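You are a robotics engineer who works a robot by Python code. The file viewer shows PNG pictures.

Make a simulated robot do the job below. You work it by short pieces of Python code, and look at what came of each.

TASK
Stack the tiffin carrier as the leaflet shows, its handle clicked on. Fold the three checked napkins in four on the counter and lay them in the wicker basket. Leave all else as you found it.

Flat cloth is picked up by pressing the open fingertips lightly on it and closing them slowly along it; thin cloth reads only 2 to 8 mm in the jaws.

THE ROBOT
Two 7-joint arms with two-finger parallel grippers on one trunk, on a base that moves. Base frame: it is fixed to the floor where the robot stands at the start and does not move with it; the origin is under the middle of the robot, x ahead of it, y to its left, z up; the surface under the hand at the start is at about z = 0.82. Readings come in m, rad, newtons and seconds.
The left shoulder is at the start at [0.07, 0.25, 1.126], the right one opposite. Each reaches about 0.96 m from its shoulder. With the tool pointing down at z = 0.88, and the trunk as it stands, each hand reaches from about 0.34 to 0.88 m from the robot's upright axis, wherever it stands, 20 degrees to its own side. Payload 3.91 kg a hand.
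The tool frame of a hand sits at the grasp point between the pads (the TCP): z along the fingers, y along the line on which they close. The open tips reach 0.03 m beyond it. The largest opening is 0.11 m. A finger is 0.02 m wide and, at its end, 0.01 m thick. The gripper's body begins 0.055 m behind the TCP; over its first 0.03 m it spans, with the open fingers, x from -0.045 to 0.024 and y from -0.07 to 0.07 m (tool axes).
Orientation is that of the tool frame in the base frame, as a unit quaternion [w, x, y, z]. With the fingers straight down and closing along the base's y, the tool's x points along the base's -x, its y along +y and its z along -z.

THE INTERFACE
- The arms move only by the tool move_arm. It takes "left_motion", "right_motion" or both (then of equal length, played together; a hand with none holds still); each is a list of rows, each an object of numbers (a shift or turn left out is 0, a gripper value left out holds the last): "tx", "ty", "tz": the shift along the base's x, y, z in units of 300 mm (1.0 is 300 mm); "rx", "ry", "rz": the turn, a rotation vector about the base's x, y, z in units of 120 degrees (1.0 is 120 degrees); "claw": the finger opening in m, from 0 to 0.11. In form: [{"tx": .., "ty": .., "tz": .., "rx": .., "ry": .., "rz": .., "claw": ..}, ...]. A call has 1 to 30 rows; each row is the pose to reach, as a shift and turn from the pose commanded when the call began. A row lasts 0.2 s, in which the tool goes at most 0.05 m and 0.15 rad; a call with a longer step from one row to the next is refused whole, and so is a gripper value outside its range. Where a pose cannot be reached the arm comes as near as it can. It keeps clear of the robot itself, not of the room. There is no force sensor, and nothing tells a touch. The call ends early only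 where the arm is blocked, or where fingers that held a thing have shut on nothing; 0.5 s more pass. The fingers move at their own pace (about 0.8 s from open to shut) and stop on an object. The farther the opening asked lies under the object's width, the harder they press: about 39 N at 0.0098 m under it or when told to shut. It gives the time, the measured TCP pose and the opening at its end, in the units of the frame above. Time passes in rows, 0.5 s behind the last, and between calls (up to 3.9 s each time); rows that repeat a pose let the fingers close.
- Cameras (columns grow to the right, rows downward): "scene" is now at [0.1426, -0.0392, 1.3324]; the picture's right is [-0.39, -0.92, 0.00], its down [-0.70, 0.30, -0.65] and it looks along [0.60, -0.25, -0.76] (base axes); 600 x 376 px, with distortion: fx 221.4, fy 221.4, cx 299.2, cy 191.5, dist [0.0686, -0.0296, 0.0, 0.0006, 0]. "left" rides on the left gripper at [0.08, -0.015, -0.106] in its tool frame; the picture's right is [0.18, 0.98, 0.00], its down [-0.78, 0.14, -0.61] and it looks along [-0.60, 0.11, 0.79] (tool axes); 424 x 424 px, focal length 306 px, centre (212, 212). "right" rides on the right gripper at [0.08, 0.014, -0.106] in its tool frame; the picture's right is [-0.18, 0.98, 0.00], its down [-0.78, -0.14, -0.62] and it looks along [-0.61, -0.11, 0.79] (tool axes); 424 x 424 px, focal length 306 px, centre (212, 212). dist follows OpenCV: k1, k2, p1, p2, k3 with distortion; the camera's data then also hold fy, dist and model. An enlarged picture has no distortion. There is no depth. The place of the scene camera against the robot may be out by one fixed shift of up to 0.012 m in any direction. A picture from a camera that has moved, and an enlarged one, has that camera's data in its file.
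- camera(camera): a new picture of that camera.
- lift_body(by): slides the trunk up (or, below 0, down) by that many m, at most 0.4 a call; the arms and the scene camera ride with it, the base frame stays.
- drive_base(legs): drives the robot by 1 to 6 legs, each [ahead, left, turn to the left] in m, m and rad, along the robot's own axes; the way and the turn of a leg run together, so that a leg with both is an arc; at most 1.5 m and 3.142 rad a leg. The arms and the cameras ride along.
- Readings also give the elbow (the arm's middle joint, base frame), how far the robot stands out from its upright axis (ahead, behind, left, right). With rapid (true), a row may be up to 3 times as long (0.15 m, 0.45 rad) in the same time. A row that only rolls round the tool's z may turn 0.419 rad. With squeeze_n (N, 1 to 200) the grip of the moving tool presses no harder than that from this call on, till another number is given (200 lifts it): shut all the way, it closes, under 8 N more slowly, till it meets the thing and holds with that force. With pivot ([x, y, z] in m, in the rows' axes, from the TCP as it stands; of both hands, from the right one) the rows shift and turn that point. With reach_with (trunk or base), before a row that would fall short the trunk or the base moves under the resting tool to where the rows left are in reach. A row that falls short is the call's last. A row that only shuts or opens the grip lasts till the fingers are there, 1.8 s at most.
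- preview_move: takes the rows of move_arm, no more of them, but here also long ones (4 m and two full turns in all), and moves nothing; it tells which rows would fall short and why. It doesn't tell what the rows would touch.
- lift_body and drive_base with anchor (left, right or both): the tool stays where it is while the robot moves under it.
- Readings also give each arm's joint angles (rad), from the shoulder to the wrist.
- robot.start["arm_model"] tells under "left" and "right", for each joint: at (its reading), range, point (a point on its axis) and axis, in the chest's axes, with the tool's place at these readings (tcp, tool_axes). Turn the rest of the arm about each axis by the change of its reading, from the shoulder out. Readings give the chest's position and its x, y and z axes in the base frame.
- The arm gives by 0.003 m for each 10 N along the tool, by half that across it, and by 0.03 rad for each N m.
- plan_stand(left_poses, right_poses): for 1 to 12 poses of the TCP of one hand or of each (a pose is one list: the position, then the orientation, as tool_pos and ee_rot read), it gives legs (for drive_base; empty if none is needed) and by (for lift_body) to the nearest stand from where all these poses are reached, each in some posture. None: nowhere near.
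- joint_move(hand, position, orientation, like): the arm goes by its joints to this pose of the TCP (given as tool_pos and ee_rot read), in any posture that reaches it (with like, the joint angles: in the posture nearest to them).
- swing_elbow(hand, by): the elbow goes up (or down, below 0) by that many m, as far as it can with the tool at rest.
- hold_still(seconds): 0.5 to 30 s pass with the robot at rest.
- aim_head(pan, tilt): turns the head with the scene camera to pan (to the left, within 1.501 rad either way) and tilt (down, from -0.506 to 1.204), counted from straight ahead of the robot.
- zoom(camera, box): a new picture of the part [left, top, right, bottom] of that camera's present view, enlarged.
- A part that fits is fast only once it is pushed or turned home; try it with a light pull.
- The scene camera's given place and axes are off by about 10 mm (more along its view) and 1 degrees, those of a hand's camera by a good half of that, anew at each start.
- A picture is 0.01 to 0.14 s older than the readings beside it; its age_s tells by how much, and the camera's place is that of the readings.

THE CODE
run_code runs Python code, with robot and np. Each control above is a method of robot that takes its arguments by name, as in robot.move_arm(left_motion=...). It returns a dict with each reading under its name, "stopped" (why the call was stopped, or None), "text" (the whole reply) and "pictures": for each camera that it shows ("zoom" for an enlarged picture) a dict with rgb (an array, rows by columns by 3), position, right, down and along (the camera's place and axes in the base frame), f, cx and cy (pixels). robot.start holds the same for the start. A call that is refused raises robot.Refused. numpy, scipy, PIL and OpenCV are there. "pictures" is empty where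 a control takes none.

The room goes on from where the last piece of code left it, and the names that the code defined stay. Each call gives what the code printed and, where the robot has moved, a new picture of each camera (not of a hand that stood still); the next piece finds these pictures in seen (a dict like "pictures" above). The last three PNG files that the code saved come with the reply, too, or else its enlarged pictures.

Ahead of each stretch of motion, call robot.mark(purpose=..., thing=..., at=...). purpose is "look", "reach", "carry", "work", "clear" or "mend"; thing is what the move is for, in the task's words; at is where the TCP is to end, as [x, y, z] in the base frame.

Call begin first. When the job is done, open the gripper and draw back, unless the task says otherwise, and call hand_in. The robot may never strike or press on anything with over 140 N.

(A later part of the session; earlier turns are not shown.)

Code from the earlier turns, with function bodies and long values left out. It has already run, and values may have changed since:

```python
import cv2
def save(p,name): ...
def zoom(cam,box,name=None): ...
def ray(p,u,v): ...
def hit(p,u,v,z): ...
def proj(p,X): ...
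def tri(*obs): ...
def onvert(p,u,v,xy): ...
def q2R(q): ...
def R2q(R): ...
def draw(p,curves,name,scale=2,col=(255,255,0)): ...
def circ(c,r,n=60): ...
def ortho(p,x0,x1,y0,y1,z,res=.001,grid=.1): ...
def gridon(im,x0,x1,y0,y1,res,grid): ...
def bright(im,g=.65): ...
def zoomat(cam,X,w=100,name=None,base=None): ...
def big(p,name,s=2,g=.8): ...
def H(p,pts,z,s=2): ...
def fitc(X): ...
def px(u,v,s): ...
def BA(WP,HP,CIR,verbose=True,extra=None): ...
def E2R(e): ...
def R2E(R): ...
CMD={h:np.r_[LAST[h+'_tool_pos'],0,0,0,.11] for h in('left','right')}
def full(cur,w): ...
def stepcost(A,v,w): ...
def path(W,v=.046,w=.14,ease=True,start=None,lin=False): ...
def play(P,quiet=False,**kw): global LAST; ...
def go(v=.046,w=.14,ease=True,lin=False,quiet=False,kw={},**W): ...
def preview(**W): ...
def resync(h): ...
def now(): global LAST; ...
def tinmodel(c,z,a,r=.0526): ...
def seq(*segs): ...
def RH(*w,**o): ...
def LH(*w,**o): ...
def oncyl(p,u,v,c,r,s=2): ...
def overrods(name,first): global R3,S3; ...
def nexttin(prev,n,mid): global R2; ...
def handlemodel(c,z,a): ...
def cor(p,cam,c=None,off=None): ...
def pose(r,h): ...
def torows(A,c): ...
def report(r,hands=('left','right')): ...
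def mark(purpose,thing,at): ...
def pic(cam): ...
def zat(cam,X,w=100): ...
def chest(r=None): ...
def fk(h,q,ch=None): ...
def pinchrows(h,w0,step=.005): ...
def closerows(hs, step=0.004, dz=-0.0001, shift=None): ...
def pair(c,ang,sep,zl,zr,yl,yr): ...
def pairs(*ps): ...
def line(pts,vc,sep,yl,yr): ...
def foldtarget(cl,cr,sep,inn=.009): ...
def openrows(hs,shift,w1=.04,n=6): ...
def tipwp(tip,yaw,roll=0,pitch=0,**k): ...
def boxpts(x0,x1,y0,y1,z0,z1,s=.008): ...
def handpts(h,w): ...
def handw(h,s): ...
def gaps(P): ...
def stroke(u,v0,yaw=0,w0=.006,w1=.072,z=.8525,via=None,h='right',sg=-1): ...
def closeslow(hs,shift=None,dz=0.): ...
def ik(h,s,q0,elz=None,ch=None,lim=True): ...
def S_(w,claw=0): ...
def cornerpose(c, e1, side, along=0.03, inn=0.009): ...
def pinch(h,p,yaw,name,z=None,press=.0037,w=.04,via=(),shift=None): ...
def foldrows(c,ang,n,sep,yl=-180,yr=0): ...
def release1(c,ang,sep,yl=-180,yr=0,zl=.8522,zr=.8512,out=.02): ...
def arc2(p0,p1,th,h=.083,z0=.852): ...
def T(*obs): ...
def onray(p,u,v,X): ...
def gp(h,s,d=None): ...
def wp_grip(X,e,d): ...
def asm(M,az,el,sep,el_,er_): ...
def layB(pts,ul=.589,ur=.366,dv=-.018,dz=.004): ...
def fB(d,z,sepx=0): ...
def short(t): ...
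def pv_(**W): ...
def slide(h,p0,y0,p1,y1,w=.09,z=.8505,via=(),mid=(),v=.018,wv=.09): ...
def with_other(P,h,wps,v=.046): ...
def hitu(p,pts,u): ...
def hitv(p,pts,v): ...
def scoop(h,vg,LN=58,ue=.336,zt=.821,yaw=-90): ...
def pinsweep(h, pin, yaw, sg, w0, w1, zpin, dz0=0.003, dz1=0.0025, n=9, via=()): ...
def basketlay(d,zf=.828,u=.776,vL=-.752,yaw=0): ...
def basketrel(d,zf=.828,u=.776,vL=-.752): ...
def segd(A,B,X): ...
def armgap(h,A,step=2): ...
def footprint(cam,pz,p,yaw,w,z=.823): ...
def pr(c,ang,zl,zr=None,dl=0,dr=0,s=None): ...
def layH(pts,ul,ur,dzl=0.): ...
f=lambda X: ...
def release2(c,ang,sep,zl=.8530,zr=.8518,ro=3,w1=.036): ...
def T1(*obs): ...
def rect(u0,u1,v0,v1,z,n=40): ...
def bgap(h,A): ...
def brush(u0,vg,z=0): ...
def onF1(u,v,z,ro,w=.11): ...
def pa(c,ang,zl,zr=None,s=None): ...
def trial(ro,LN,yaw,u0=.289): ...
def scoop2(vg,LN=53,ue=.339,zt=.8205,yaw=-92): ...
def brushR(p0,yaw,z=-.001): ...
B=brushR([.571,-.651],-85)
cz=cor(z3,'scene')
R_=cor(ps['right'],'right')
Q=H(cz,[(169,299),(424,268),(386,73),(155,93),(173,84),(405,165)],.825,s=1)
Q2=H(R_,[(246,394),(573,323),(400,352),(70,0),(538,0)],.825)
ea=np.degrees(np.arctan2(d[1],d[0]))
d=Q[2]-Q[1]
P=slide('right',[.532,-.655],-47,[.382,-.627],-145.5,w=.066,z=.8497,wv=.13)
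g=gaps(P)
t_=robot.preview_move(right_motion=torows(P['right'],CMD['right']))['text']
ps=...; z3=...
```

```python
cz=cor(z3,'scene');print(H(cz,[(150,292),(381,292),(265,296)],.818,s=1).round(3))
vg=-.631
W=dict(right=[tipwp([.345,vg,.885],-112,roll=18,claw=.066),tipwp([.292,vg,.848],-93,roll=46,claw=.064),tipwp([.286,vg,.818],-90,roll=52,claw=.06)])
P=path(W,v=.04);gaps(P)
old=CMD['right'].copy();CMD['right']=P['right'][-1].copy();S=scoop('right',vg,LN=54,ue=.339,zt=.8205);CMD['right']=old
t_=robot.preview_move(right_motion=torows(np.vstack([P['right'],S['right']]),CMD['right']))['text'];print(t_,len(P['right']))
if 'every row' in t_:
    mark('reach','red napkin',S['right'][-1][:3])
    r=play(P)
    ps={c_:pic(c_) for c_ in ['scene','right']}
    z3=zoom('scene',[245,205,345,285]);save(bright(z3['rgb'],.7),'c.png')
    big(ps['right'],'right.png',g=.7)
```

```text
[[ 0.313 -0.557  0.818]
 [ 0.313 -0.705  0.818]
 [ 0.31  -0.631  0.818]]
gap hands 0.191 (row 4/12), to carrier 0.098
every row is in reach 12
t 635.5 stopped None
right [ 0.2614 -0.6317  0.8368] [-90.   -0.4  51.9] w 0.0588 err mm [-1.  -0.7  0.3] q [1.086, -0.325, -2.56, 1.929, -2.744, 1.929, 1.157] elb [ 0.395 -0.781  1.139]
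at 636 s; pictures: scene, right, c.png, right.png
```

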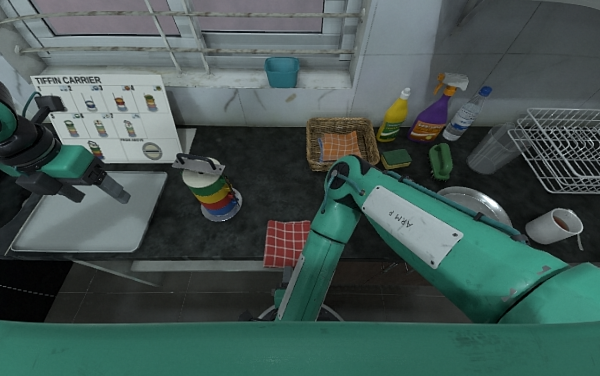

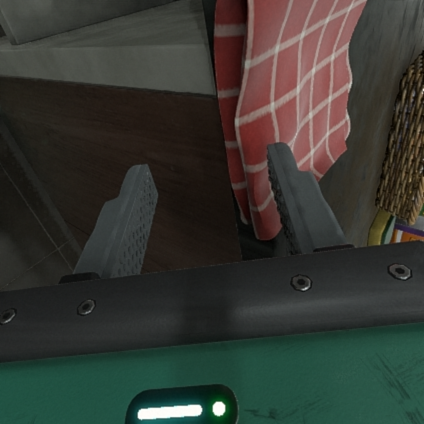

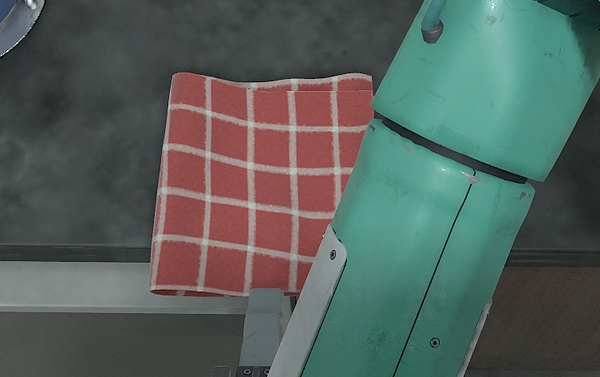

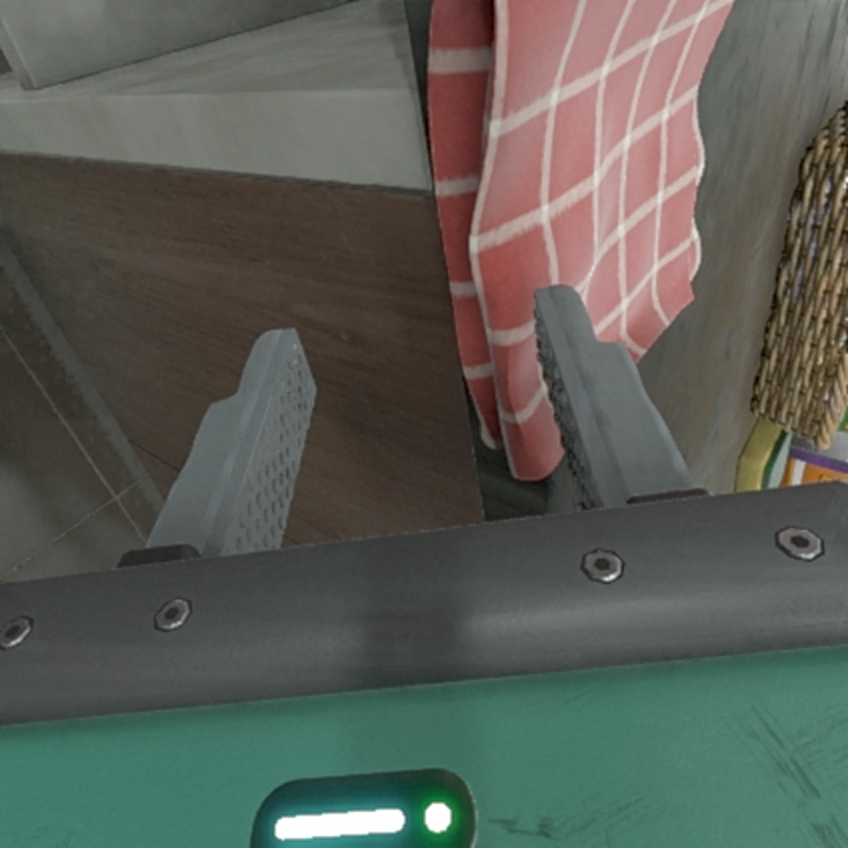

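```python
R_=cor(ps['right'],'right');print(hitv(R_,[(452,288),(485,300)],vg).round(3))
r=play(S)
ps={c_:pic(c_) for c_ in ['scene','right']}
z3=zoom('scene',[245,205,345,285]);save(bright(z3['rgb'],.7),'c.png')
big(ps['right'],'right.png',g=.7)
z5=zoom('scene',[295,110,385,180]);save(bright(z5['rgb'],.7),'a.png')
```

```text
[[ 0.313 -0.631  0.808]
 [ 0.31  -0.631  0.822]]
t 637.5 stopped None
right [ 0.3135 -0.6318  0.8425] [-90.1  -0.4  54.3] w 0.0031 err mm [-0.1 -0.8  1.7] q [1.171, -0.29, -2.548, 1.904, -2.758, 1.859, 1.126] elb [ 0.415 -0.795  1.166]
at 637 s; pictures: scene, right, c.png, right.png, a.png
```

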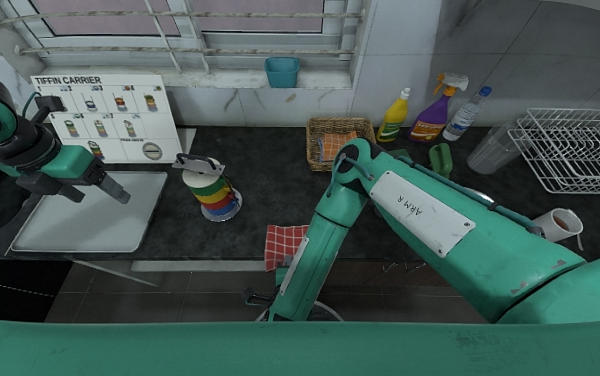

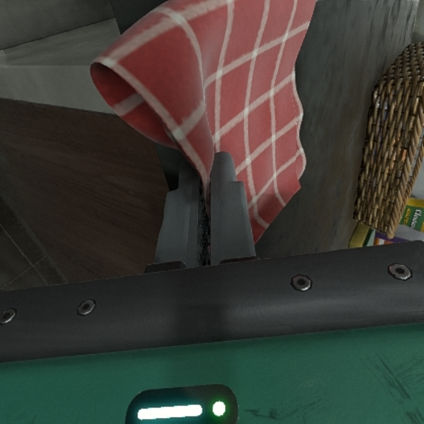

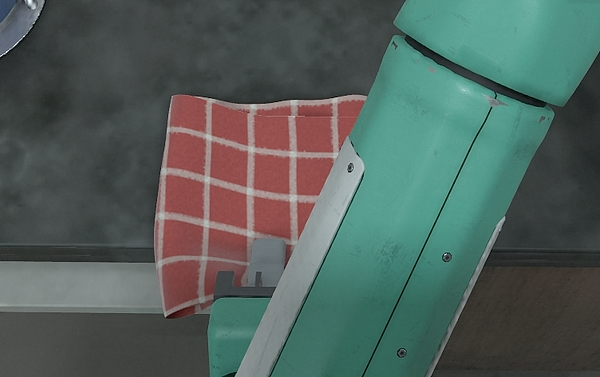

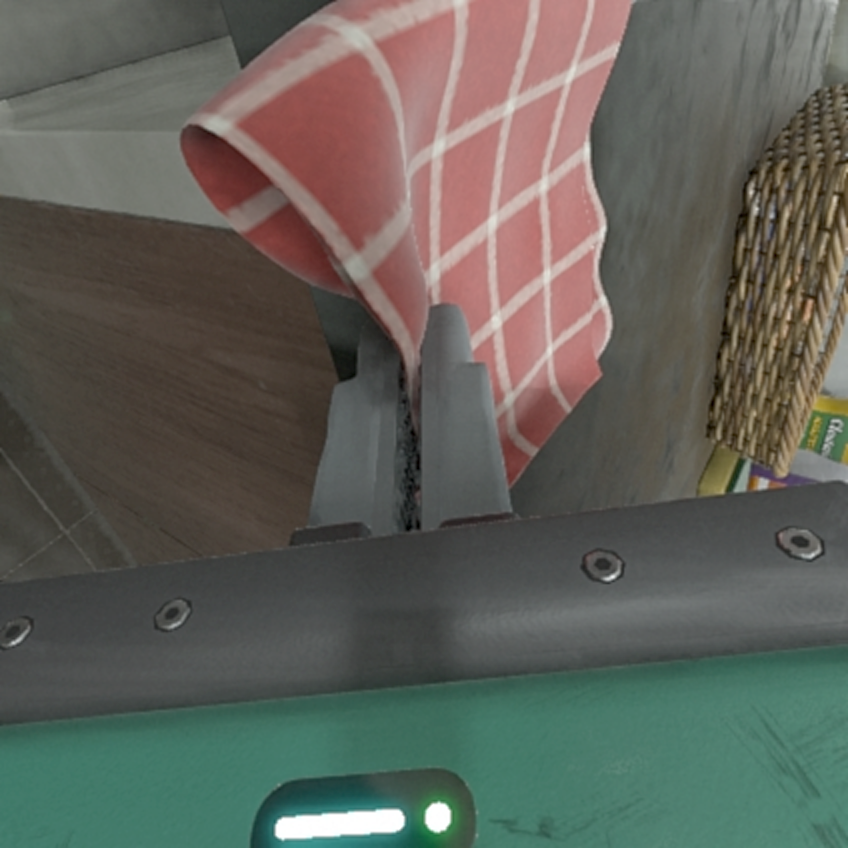

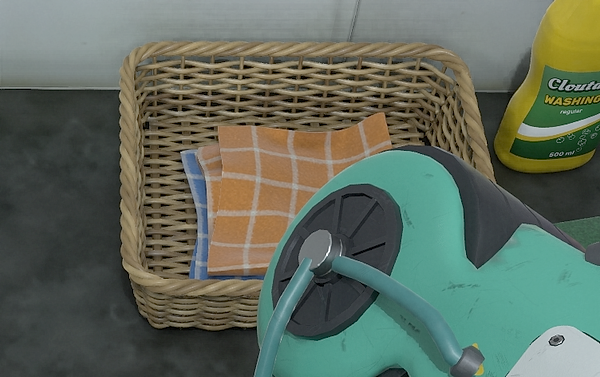

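```python
d_=.04;zf=.843
BL=basketlay(d_,zf,u=.772,vL=-.754)
W=dict(right=[tipwp([.345,vg,.85],-90,47),tipwp([.385,vg,.905],-90,25),tipwp([.46,-.68,.98],-65,5),tipwp([.60,-.75,1.02],-25,0),BL[0],BL[1]])
P=path(W,v=.034,w=.13);print(len(P['right']));gaps(P)
t_=robot.preview_move(right_motion=torows(P['right'],CMD['right']))['text'];print(t_)
if 'every row' in t_:
    mark('carry','red napkin',BL[-1]['p'])
    r=play(P)
    ps={c_:pic(c_) for c_ in ['scene','right']}
    big(ps['right'],'right.png',g=.7)
    z5=zoom('scene',[280,90,390,180]);save(bright(z5['rgb'],.7),'a.png')
```

```text
21
gap hands 0.191 (row 4/21), to carrier 0.128
every row is in reach
t 642.0 stopped None
right [ 0.7718 -0.745   1.0425] [-0.2 -0.  -0.1] w 0.0031 err mm [-0.2 -1.  -0.5] q [1.571, 0.127, -1.913, 0.812, -1.333, 1.323, -2.482] elb [ 0.47  -0.952  1.321]
at 643 s; pictures: scene, right, right.png, a.png
```

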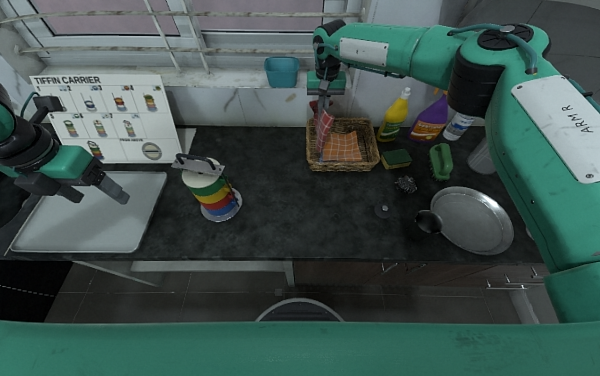

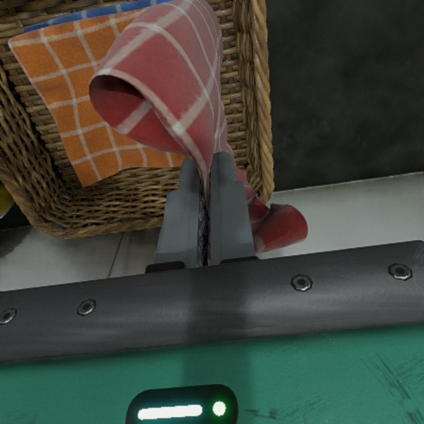

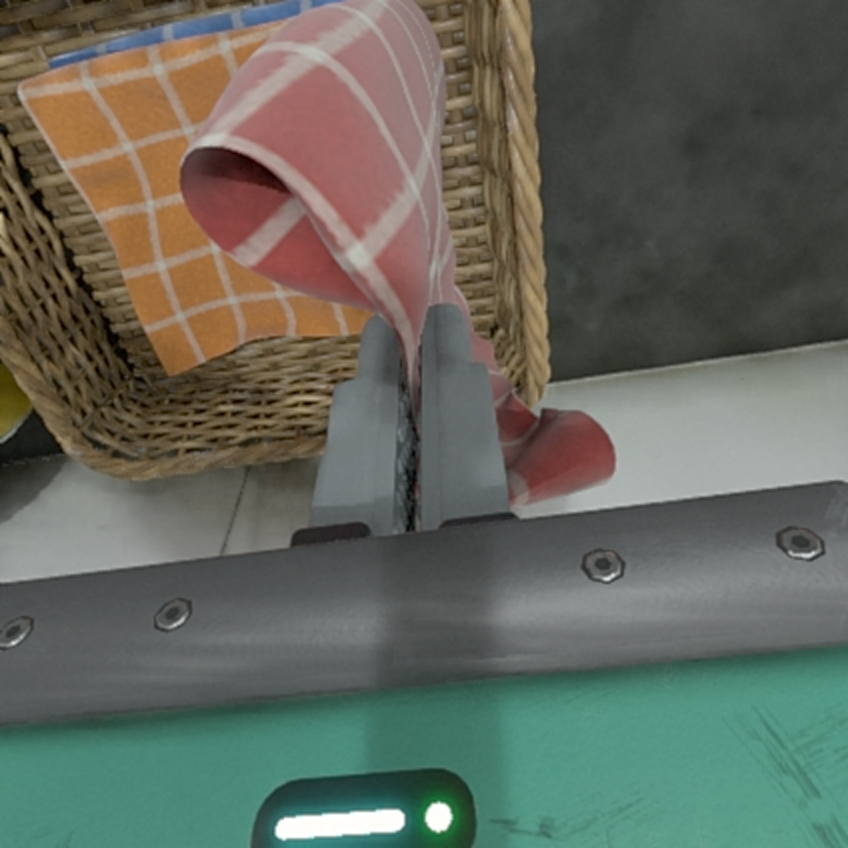

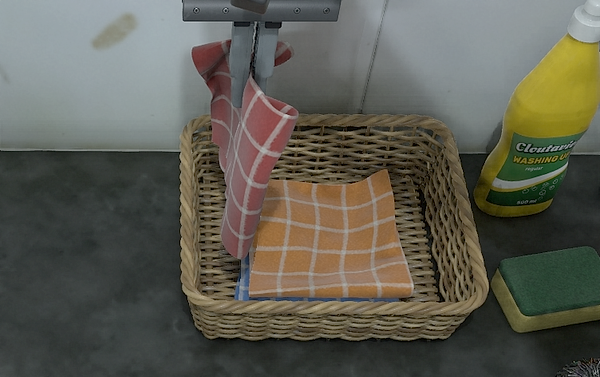

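```python
cz=cor(z5,'scene')
for u_ in [.695,.705]:
    o,d=ray(cz,241,259);print(u_,(o+d*(u_-o[0])/d[0]).round(3))
d_=.036;BL=basketlay(d_,zf,u=.772,vL=-.757)
P=seq(RH(BL[2],v=.025,ease=False),RH(*BL[3:],v=.018))
t_=robot.preview_move(right_motion=torows(P['right'],CMD['right']))['text'];print(t_,len(P['right']));bgap('right',P['right'])
if 'every row' in t_:
    mark('carry','red napkin',BL[-1]['p'])
    r=play(P)
    ps={c_:pic(c_) for c_ in ['right']}
    big(ps['right'],'right.png',g=.7)
    z5=zoom('scene',[290,105,390,180]);save(bright(z5['rgb'],.7),'a.png')
```

```text
0.695 [ 0.695 -0.744  0.903]
0.705 [ 0.705 -0.745  0.892]
every row is in reach 13
basket gap 0.037 row 12/13
t 645.7 stopped None
right [ 0.7724 -0.873   0.886 ] [-0.  -0.2 11.7] w 0.0031 err mm [ 0.4 -0.7 -0.3] q [1.302, 0.297, -1.831, 0.658, -1.248, 1.091, -2.862] elb [ 0.445 -1.018  1.221]
at 646 s; pictures: scene, right, right.png, a.png
```

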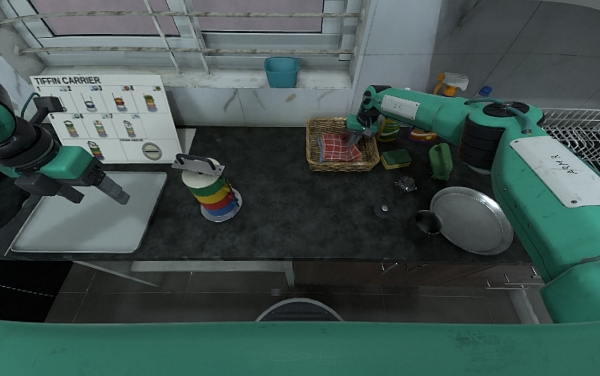

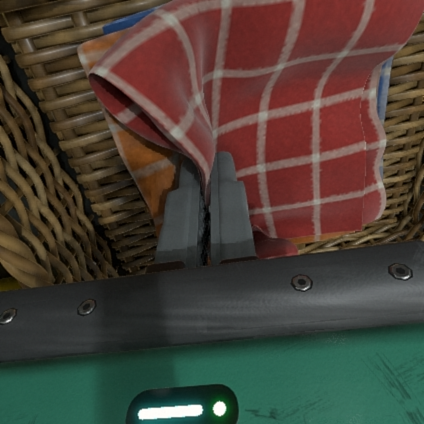

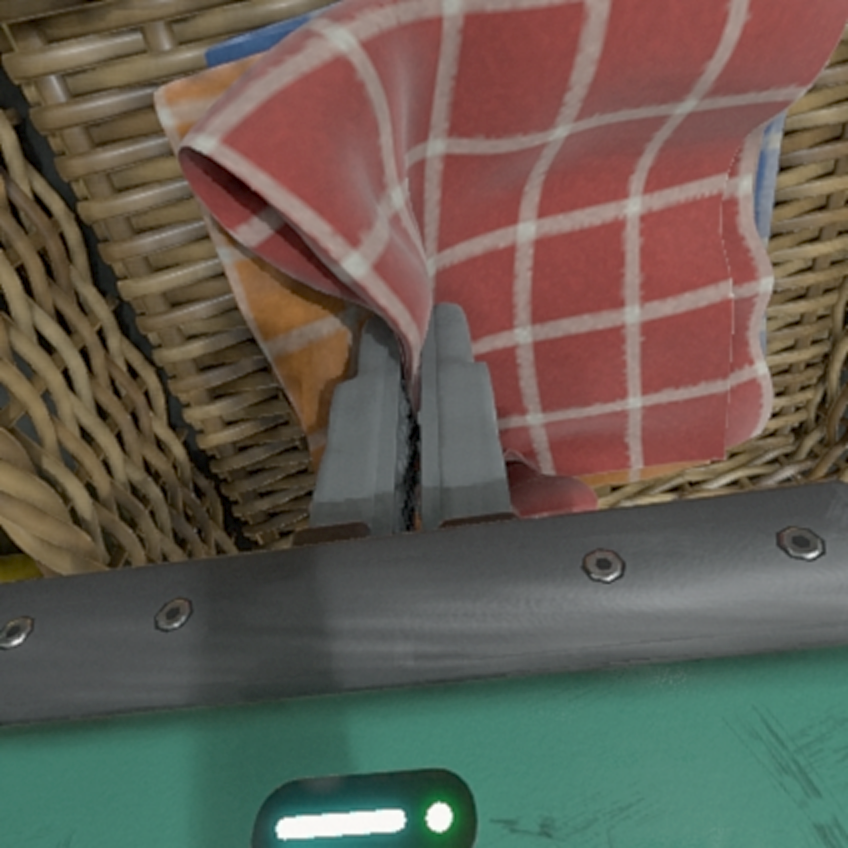

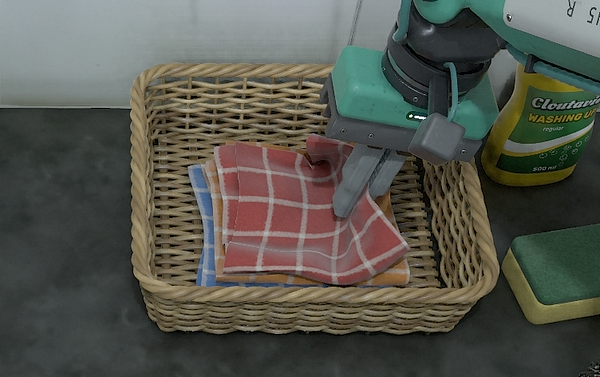

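```python
Q=basketrel(d_,zf-.002,u=.772,vL=-.756);bgap('right',Q['right'])
mark('clear','red napkin',[.72,-.87,1.0])
r=play(Q)
ps={c_:pic(c_) for c_ in ['scene','right']}
big(ps['right'],'right.png',g=.7)
z5=zoom('scene',[300,112,385,176]);save(bright(z5['rgb'],.7),'a.png')
```

```text
basket gap 0.009 row 4/11
t 648.4 stopped None
right [ 0.7198 -0.8713  1.0006] [ 0.2 -0.  -0.2] w 0.0199 err mm [-0.2 -1.3  0.6] q [1.583, 0.456, -1.99, 1.189, -1.401, 1.192, -2.445] elb [ 0.438 -1.079  1.326]
at 648 s; pictures: scene, right, right.png, a.png
```

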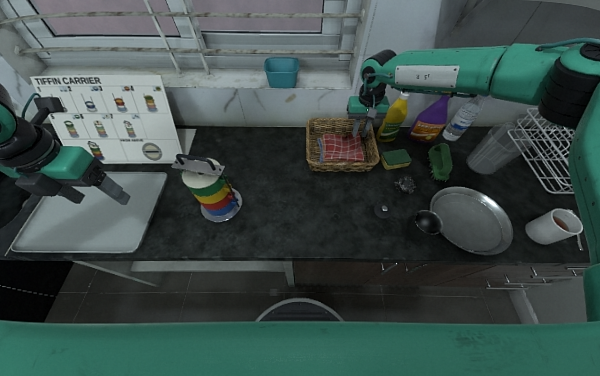

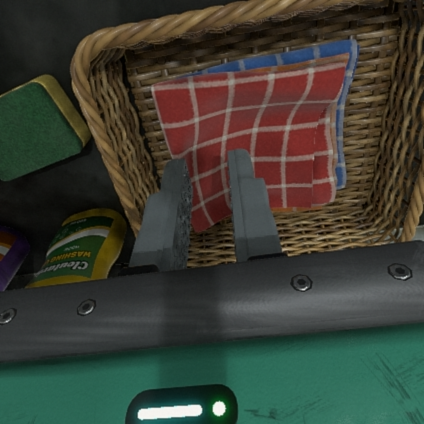

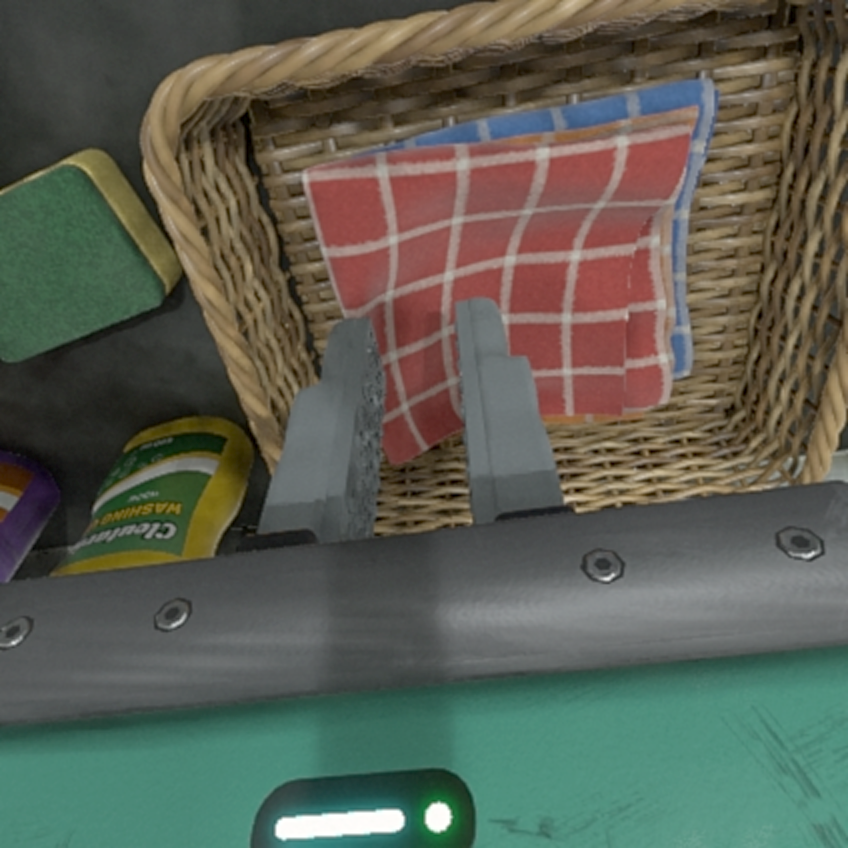

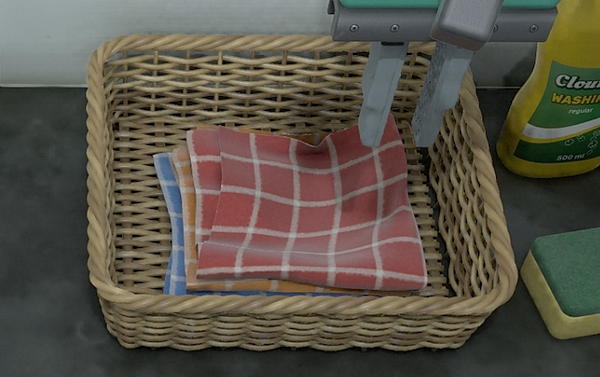

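```python
cz=cor(z5,'scene');R_=cor(ps['right'],'right')
pairs_=[('near-right',(425,285),(305,176)),('near-left',(197,281),(695,127)),('far-left top',(218,128),(623,413)),('far-left low',(187,131),(669,404)),('x1',(240,258),(618,187)),('x2',(289,255),(535,195)),('x3',(332,258),(460,205)),('x4',(376,256),(388,215)),('c1',(259,194),(572,256)),('c2',(297,203),(508,262)),('c3',(339,198),(450,272)),('blue nl',(163,295),(716,80)),('blue fl',(153,155),(692,376))]
for n_,a,b in pairs_: print(n_,T1((cz,*a),(R_,b[0]/2,b[1]/2)))
zb=zoom('right',[140,30,370,245]);save(bright(cv2.resize(zb['rgb'],None,fx=2,fy=2,interpolation=cv2.INTER_CUBIC),.7),'b.png')
za=zoom('scene',[315,128,372,168]);save(bright(za['rgb'],.6),'a.png')
```

```text
near-right (array([ 0.7071, -0.9167,  0.8424]), array([0.0012, 0.0012]))
near-left (array([ 0.7124, -0.7638,  0.8447]), array([0.0032, 0.0032]))
far-left top (array([ 0.8466, -0.788 ,  0.8502]), array([0.0018, 0.0018]))
far-left low (array([ 0.8429, -0.7656,  0.8517]), array([0.0023, 0.0023]))
x1 (array([ 0.7301, -0.7933,  0.8465]), array([0.003, 0.003]))
x2 (array([ 0.7278, -0.8262,  0.8498]), array([0.0012, 0.0012]))
x3 (array([ 0.729 , -0.8564,  0.8444]), array([0.0003, 0.0003]))
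x4 (array([ 0.7273, -0.8859,  0.8477]), array([0.001, 0.001]))
c1 (array([ 0.7506, -0.8104,  0.8758]), array([0.0064, 0.0064]))
c2 (array([ 0.7501, -0.8358,  0.8698]), array([0.0053, 0.0053]))
c3 (array([ 0.7433, -0.8597,  0.883 ]), array([0.0044, 0.0044]))
blue nl (array([ 0.7047, -0.7467,  0.8318]), array([0.0037, 0.0037]))
blue fl (array([ 0.8494, -0.7438,  0.8219]), array([0.0023, 0.0023]))
at 648 s; pictures: b.png, a.png
```

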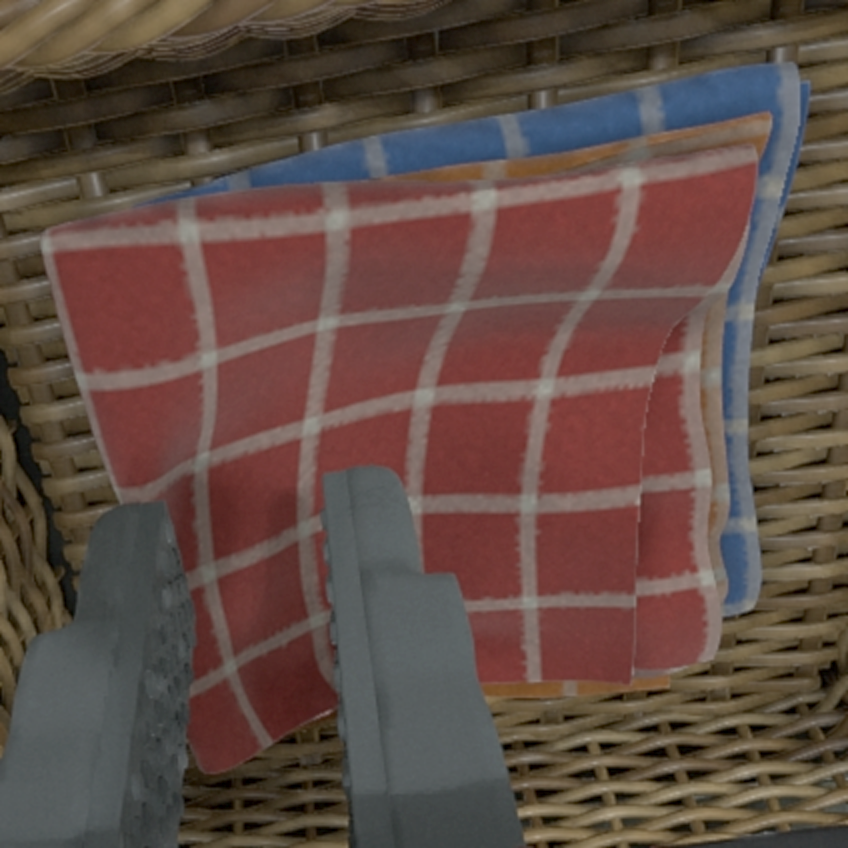

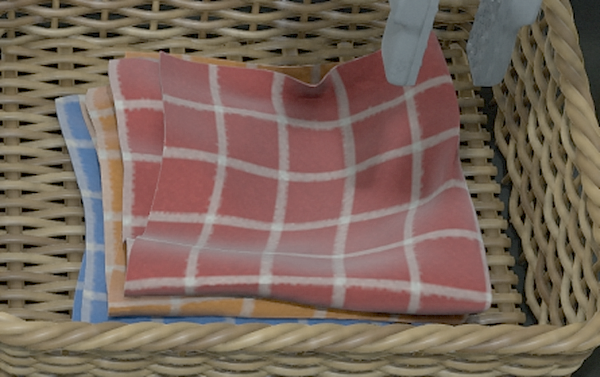

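```python
ca=cor(za,'scene');cb=cor(zb,'right')
G=[('c1r0',(191,283),(629,180)),('c2r0',(268,287),(484,201)),('c3r0',(340,297),(337,219)),('c4r0',(416,297),(190,230)),('c1r1',(203,247),(588,295)),('c2r1',(273,255),(459,305)),('c3r1',(340,256),(326,323)),('c4r1',(409,240),(208,358)),('c1r2',(213,218),(545,388)),('c2r2',(278,227),(423,399)),('c3r2',(345,222),(312,426)),('c4r2',(415,202),(202,462)),('c1r3',(222,158),(528,503)),('c3r3',(349,170),(308,528)),('c4r3',(418,148),(205,575)),('c1r4',(219,110),(530,602)),('c3r4',(345,120),(320,620)),('c4r4',(410,92),(231,667)),('far right',(435,35),(205,773)),('top corner',(160,53),(632,683)),('low corner',(110,60),(716,660)),('blue corner',(56,98),(757,610))]
for n_,a,b in G:
    X,res=T1((ca,*a),(cb,(b[0]+.5)/2-.5,(b[1]+.5)/2-.5));print(n_,X.round(3),res[0])
```

```text
c1r0 [ 0.713 -0.792  0.851] 0.0007
c2r0 [ 0.712 -0.823  0.85 ] 0.0014
c3r0 [ 0.713 -0.854  0.843] 0.0011
c4r0 [ 0.709 -0.885  0.846] 0.0001
c1r1 [ 0.738 -0.799  0.845] 0.001
c2r1 [ 0.736 -0.828  0.842] 0.0013
c3r1 [ 0.737 -0.858  0.839] 0.0001
c4r1 [ 0.738 -0.886  0.848] 0.0007
c1r2 [ 0.764 -0.807  0.834] 0.0008
c2r2 [ 0.766 -0.837  0.826] 0.0004
c3r2 [ 0.768 -0.866  0.826] 0.0002
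c4r2 [ 0.768 -0.895  0.838] 0.0005
c1r3 [ 0.793 -0.813  0.84 ] 0.0004
c3r3 [ 0.799 -0.872  0.826] 0.0
c4r3 [ 0.805 -0.902  0.832] 0.0004
c1r4 [ 0.824 -0.814  0.839] 0.0015
c3r4 [ 0.83  -0.874  0.825] 0.0006
c4r4 [ 0.834 -0.901  0.838] 0.0002
far right [ 0.881 -0.92   0.828] 0.0013
top corner [ 0.847 -0.788  0.851] 0.0018
low corner [ 0.842 -0.766  0.852] 0.0019
blue corner [ 0.85  -0.744  0.822] 0.0019
at 648 s; pictures: none, as the robot has not moved
```

```python
W=dict(right=[dict(p=[.60,-.91,1.07],claw=.06),dict(p=[.38,-1.03,1.15],claw=.09)])
P=path(W,v=.044)
t_=robot.preview_move(right_motion=torows(P['right'],CMD['right']))['text'];print(t_)
if 'every row' in t_:
    mark('clear','red napkin',[.38,-1.03,1.15])
    r=play(P)
p=pic('scene');big(p,'scene.png',g=.7)
za=zoom('scene',[160,140,270,235]);save(bright(za['rgb'],.7),'a.png')
zb=zoom('scene',[300,112,385,176]);save(bright(zb['rgb'],.7),'b.png')
```

```text
every row is in reach
t 651.2 stopped None
right [ 0.3795 -1.0314  1.1502] [ 0.2 -0.1 -0.3] w 0.089 err mm [-0.5 -1.4  0.2] q [2.086, 1.44, -2.068, 2.381, -1.524, 1.534, -2.218] elb [ 0.138 -1.314  1.354]
at 651 s; pictures: scene, right, scene.png, a.png, b.png
```

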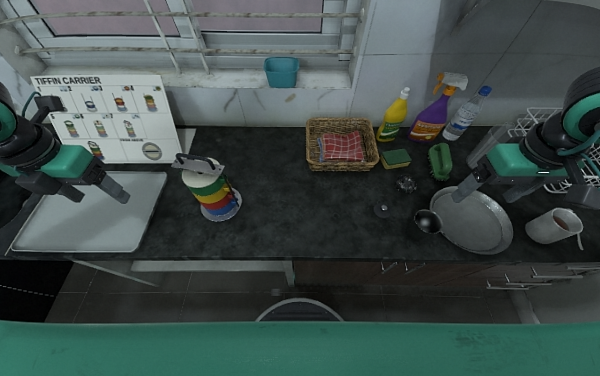

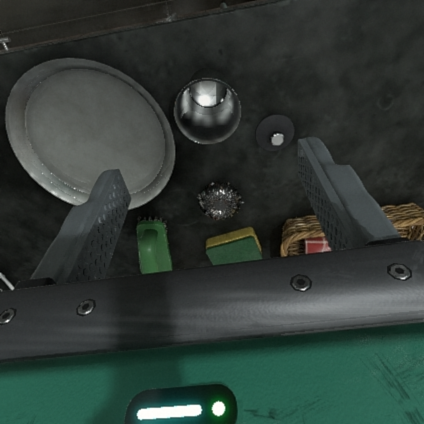

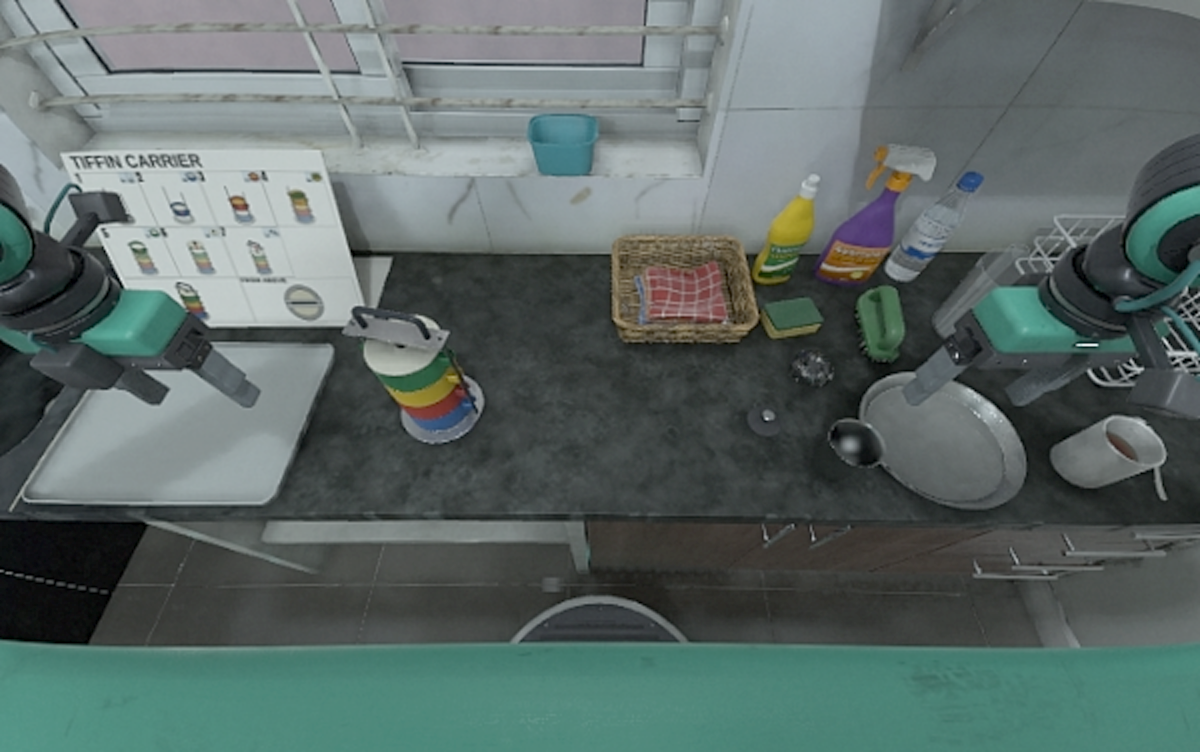

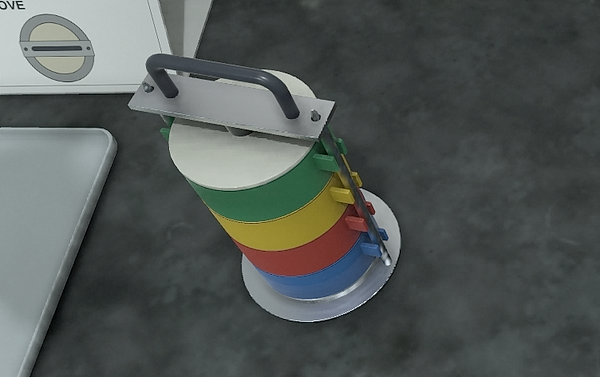

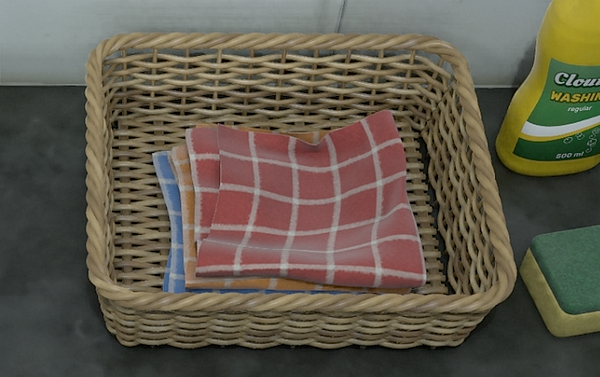

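```python
za=zoom('scene',[25,68,190,170]);save(bright(cv2.resize(za['rgb'],None,fx=2,fy=2,interpolation=cv2.INTER_CUBIC),.9),'a.png')
big(robot.start['pictures']['scene'],'b.png',g=.7)
```

```text
at 651 s; pictures: a.png, b.png
```

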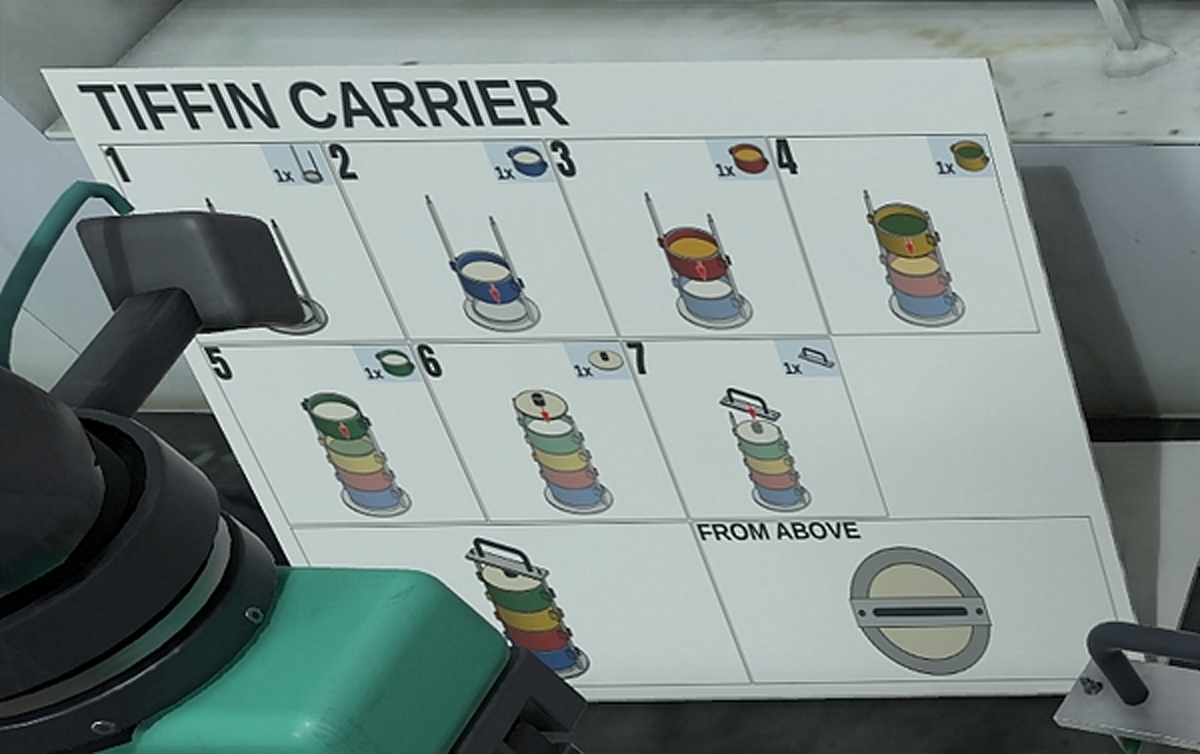

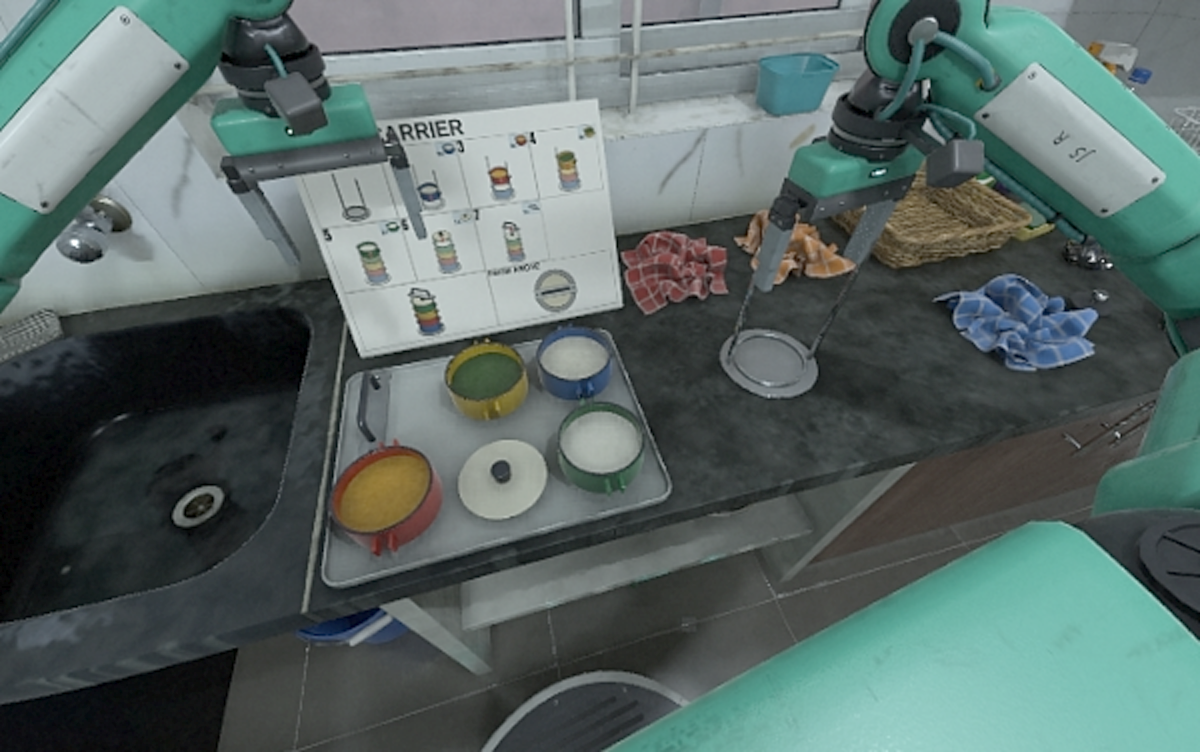

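Request:
hand_in()

```text
Handed in.
```

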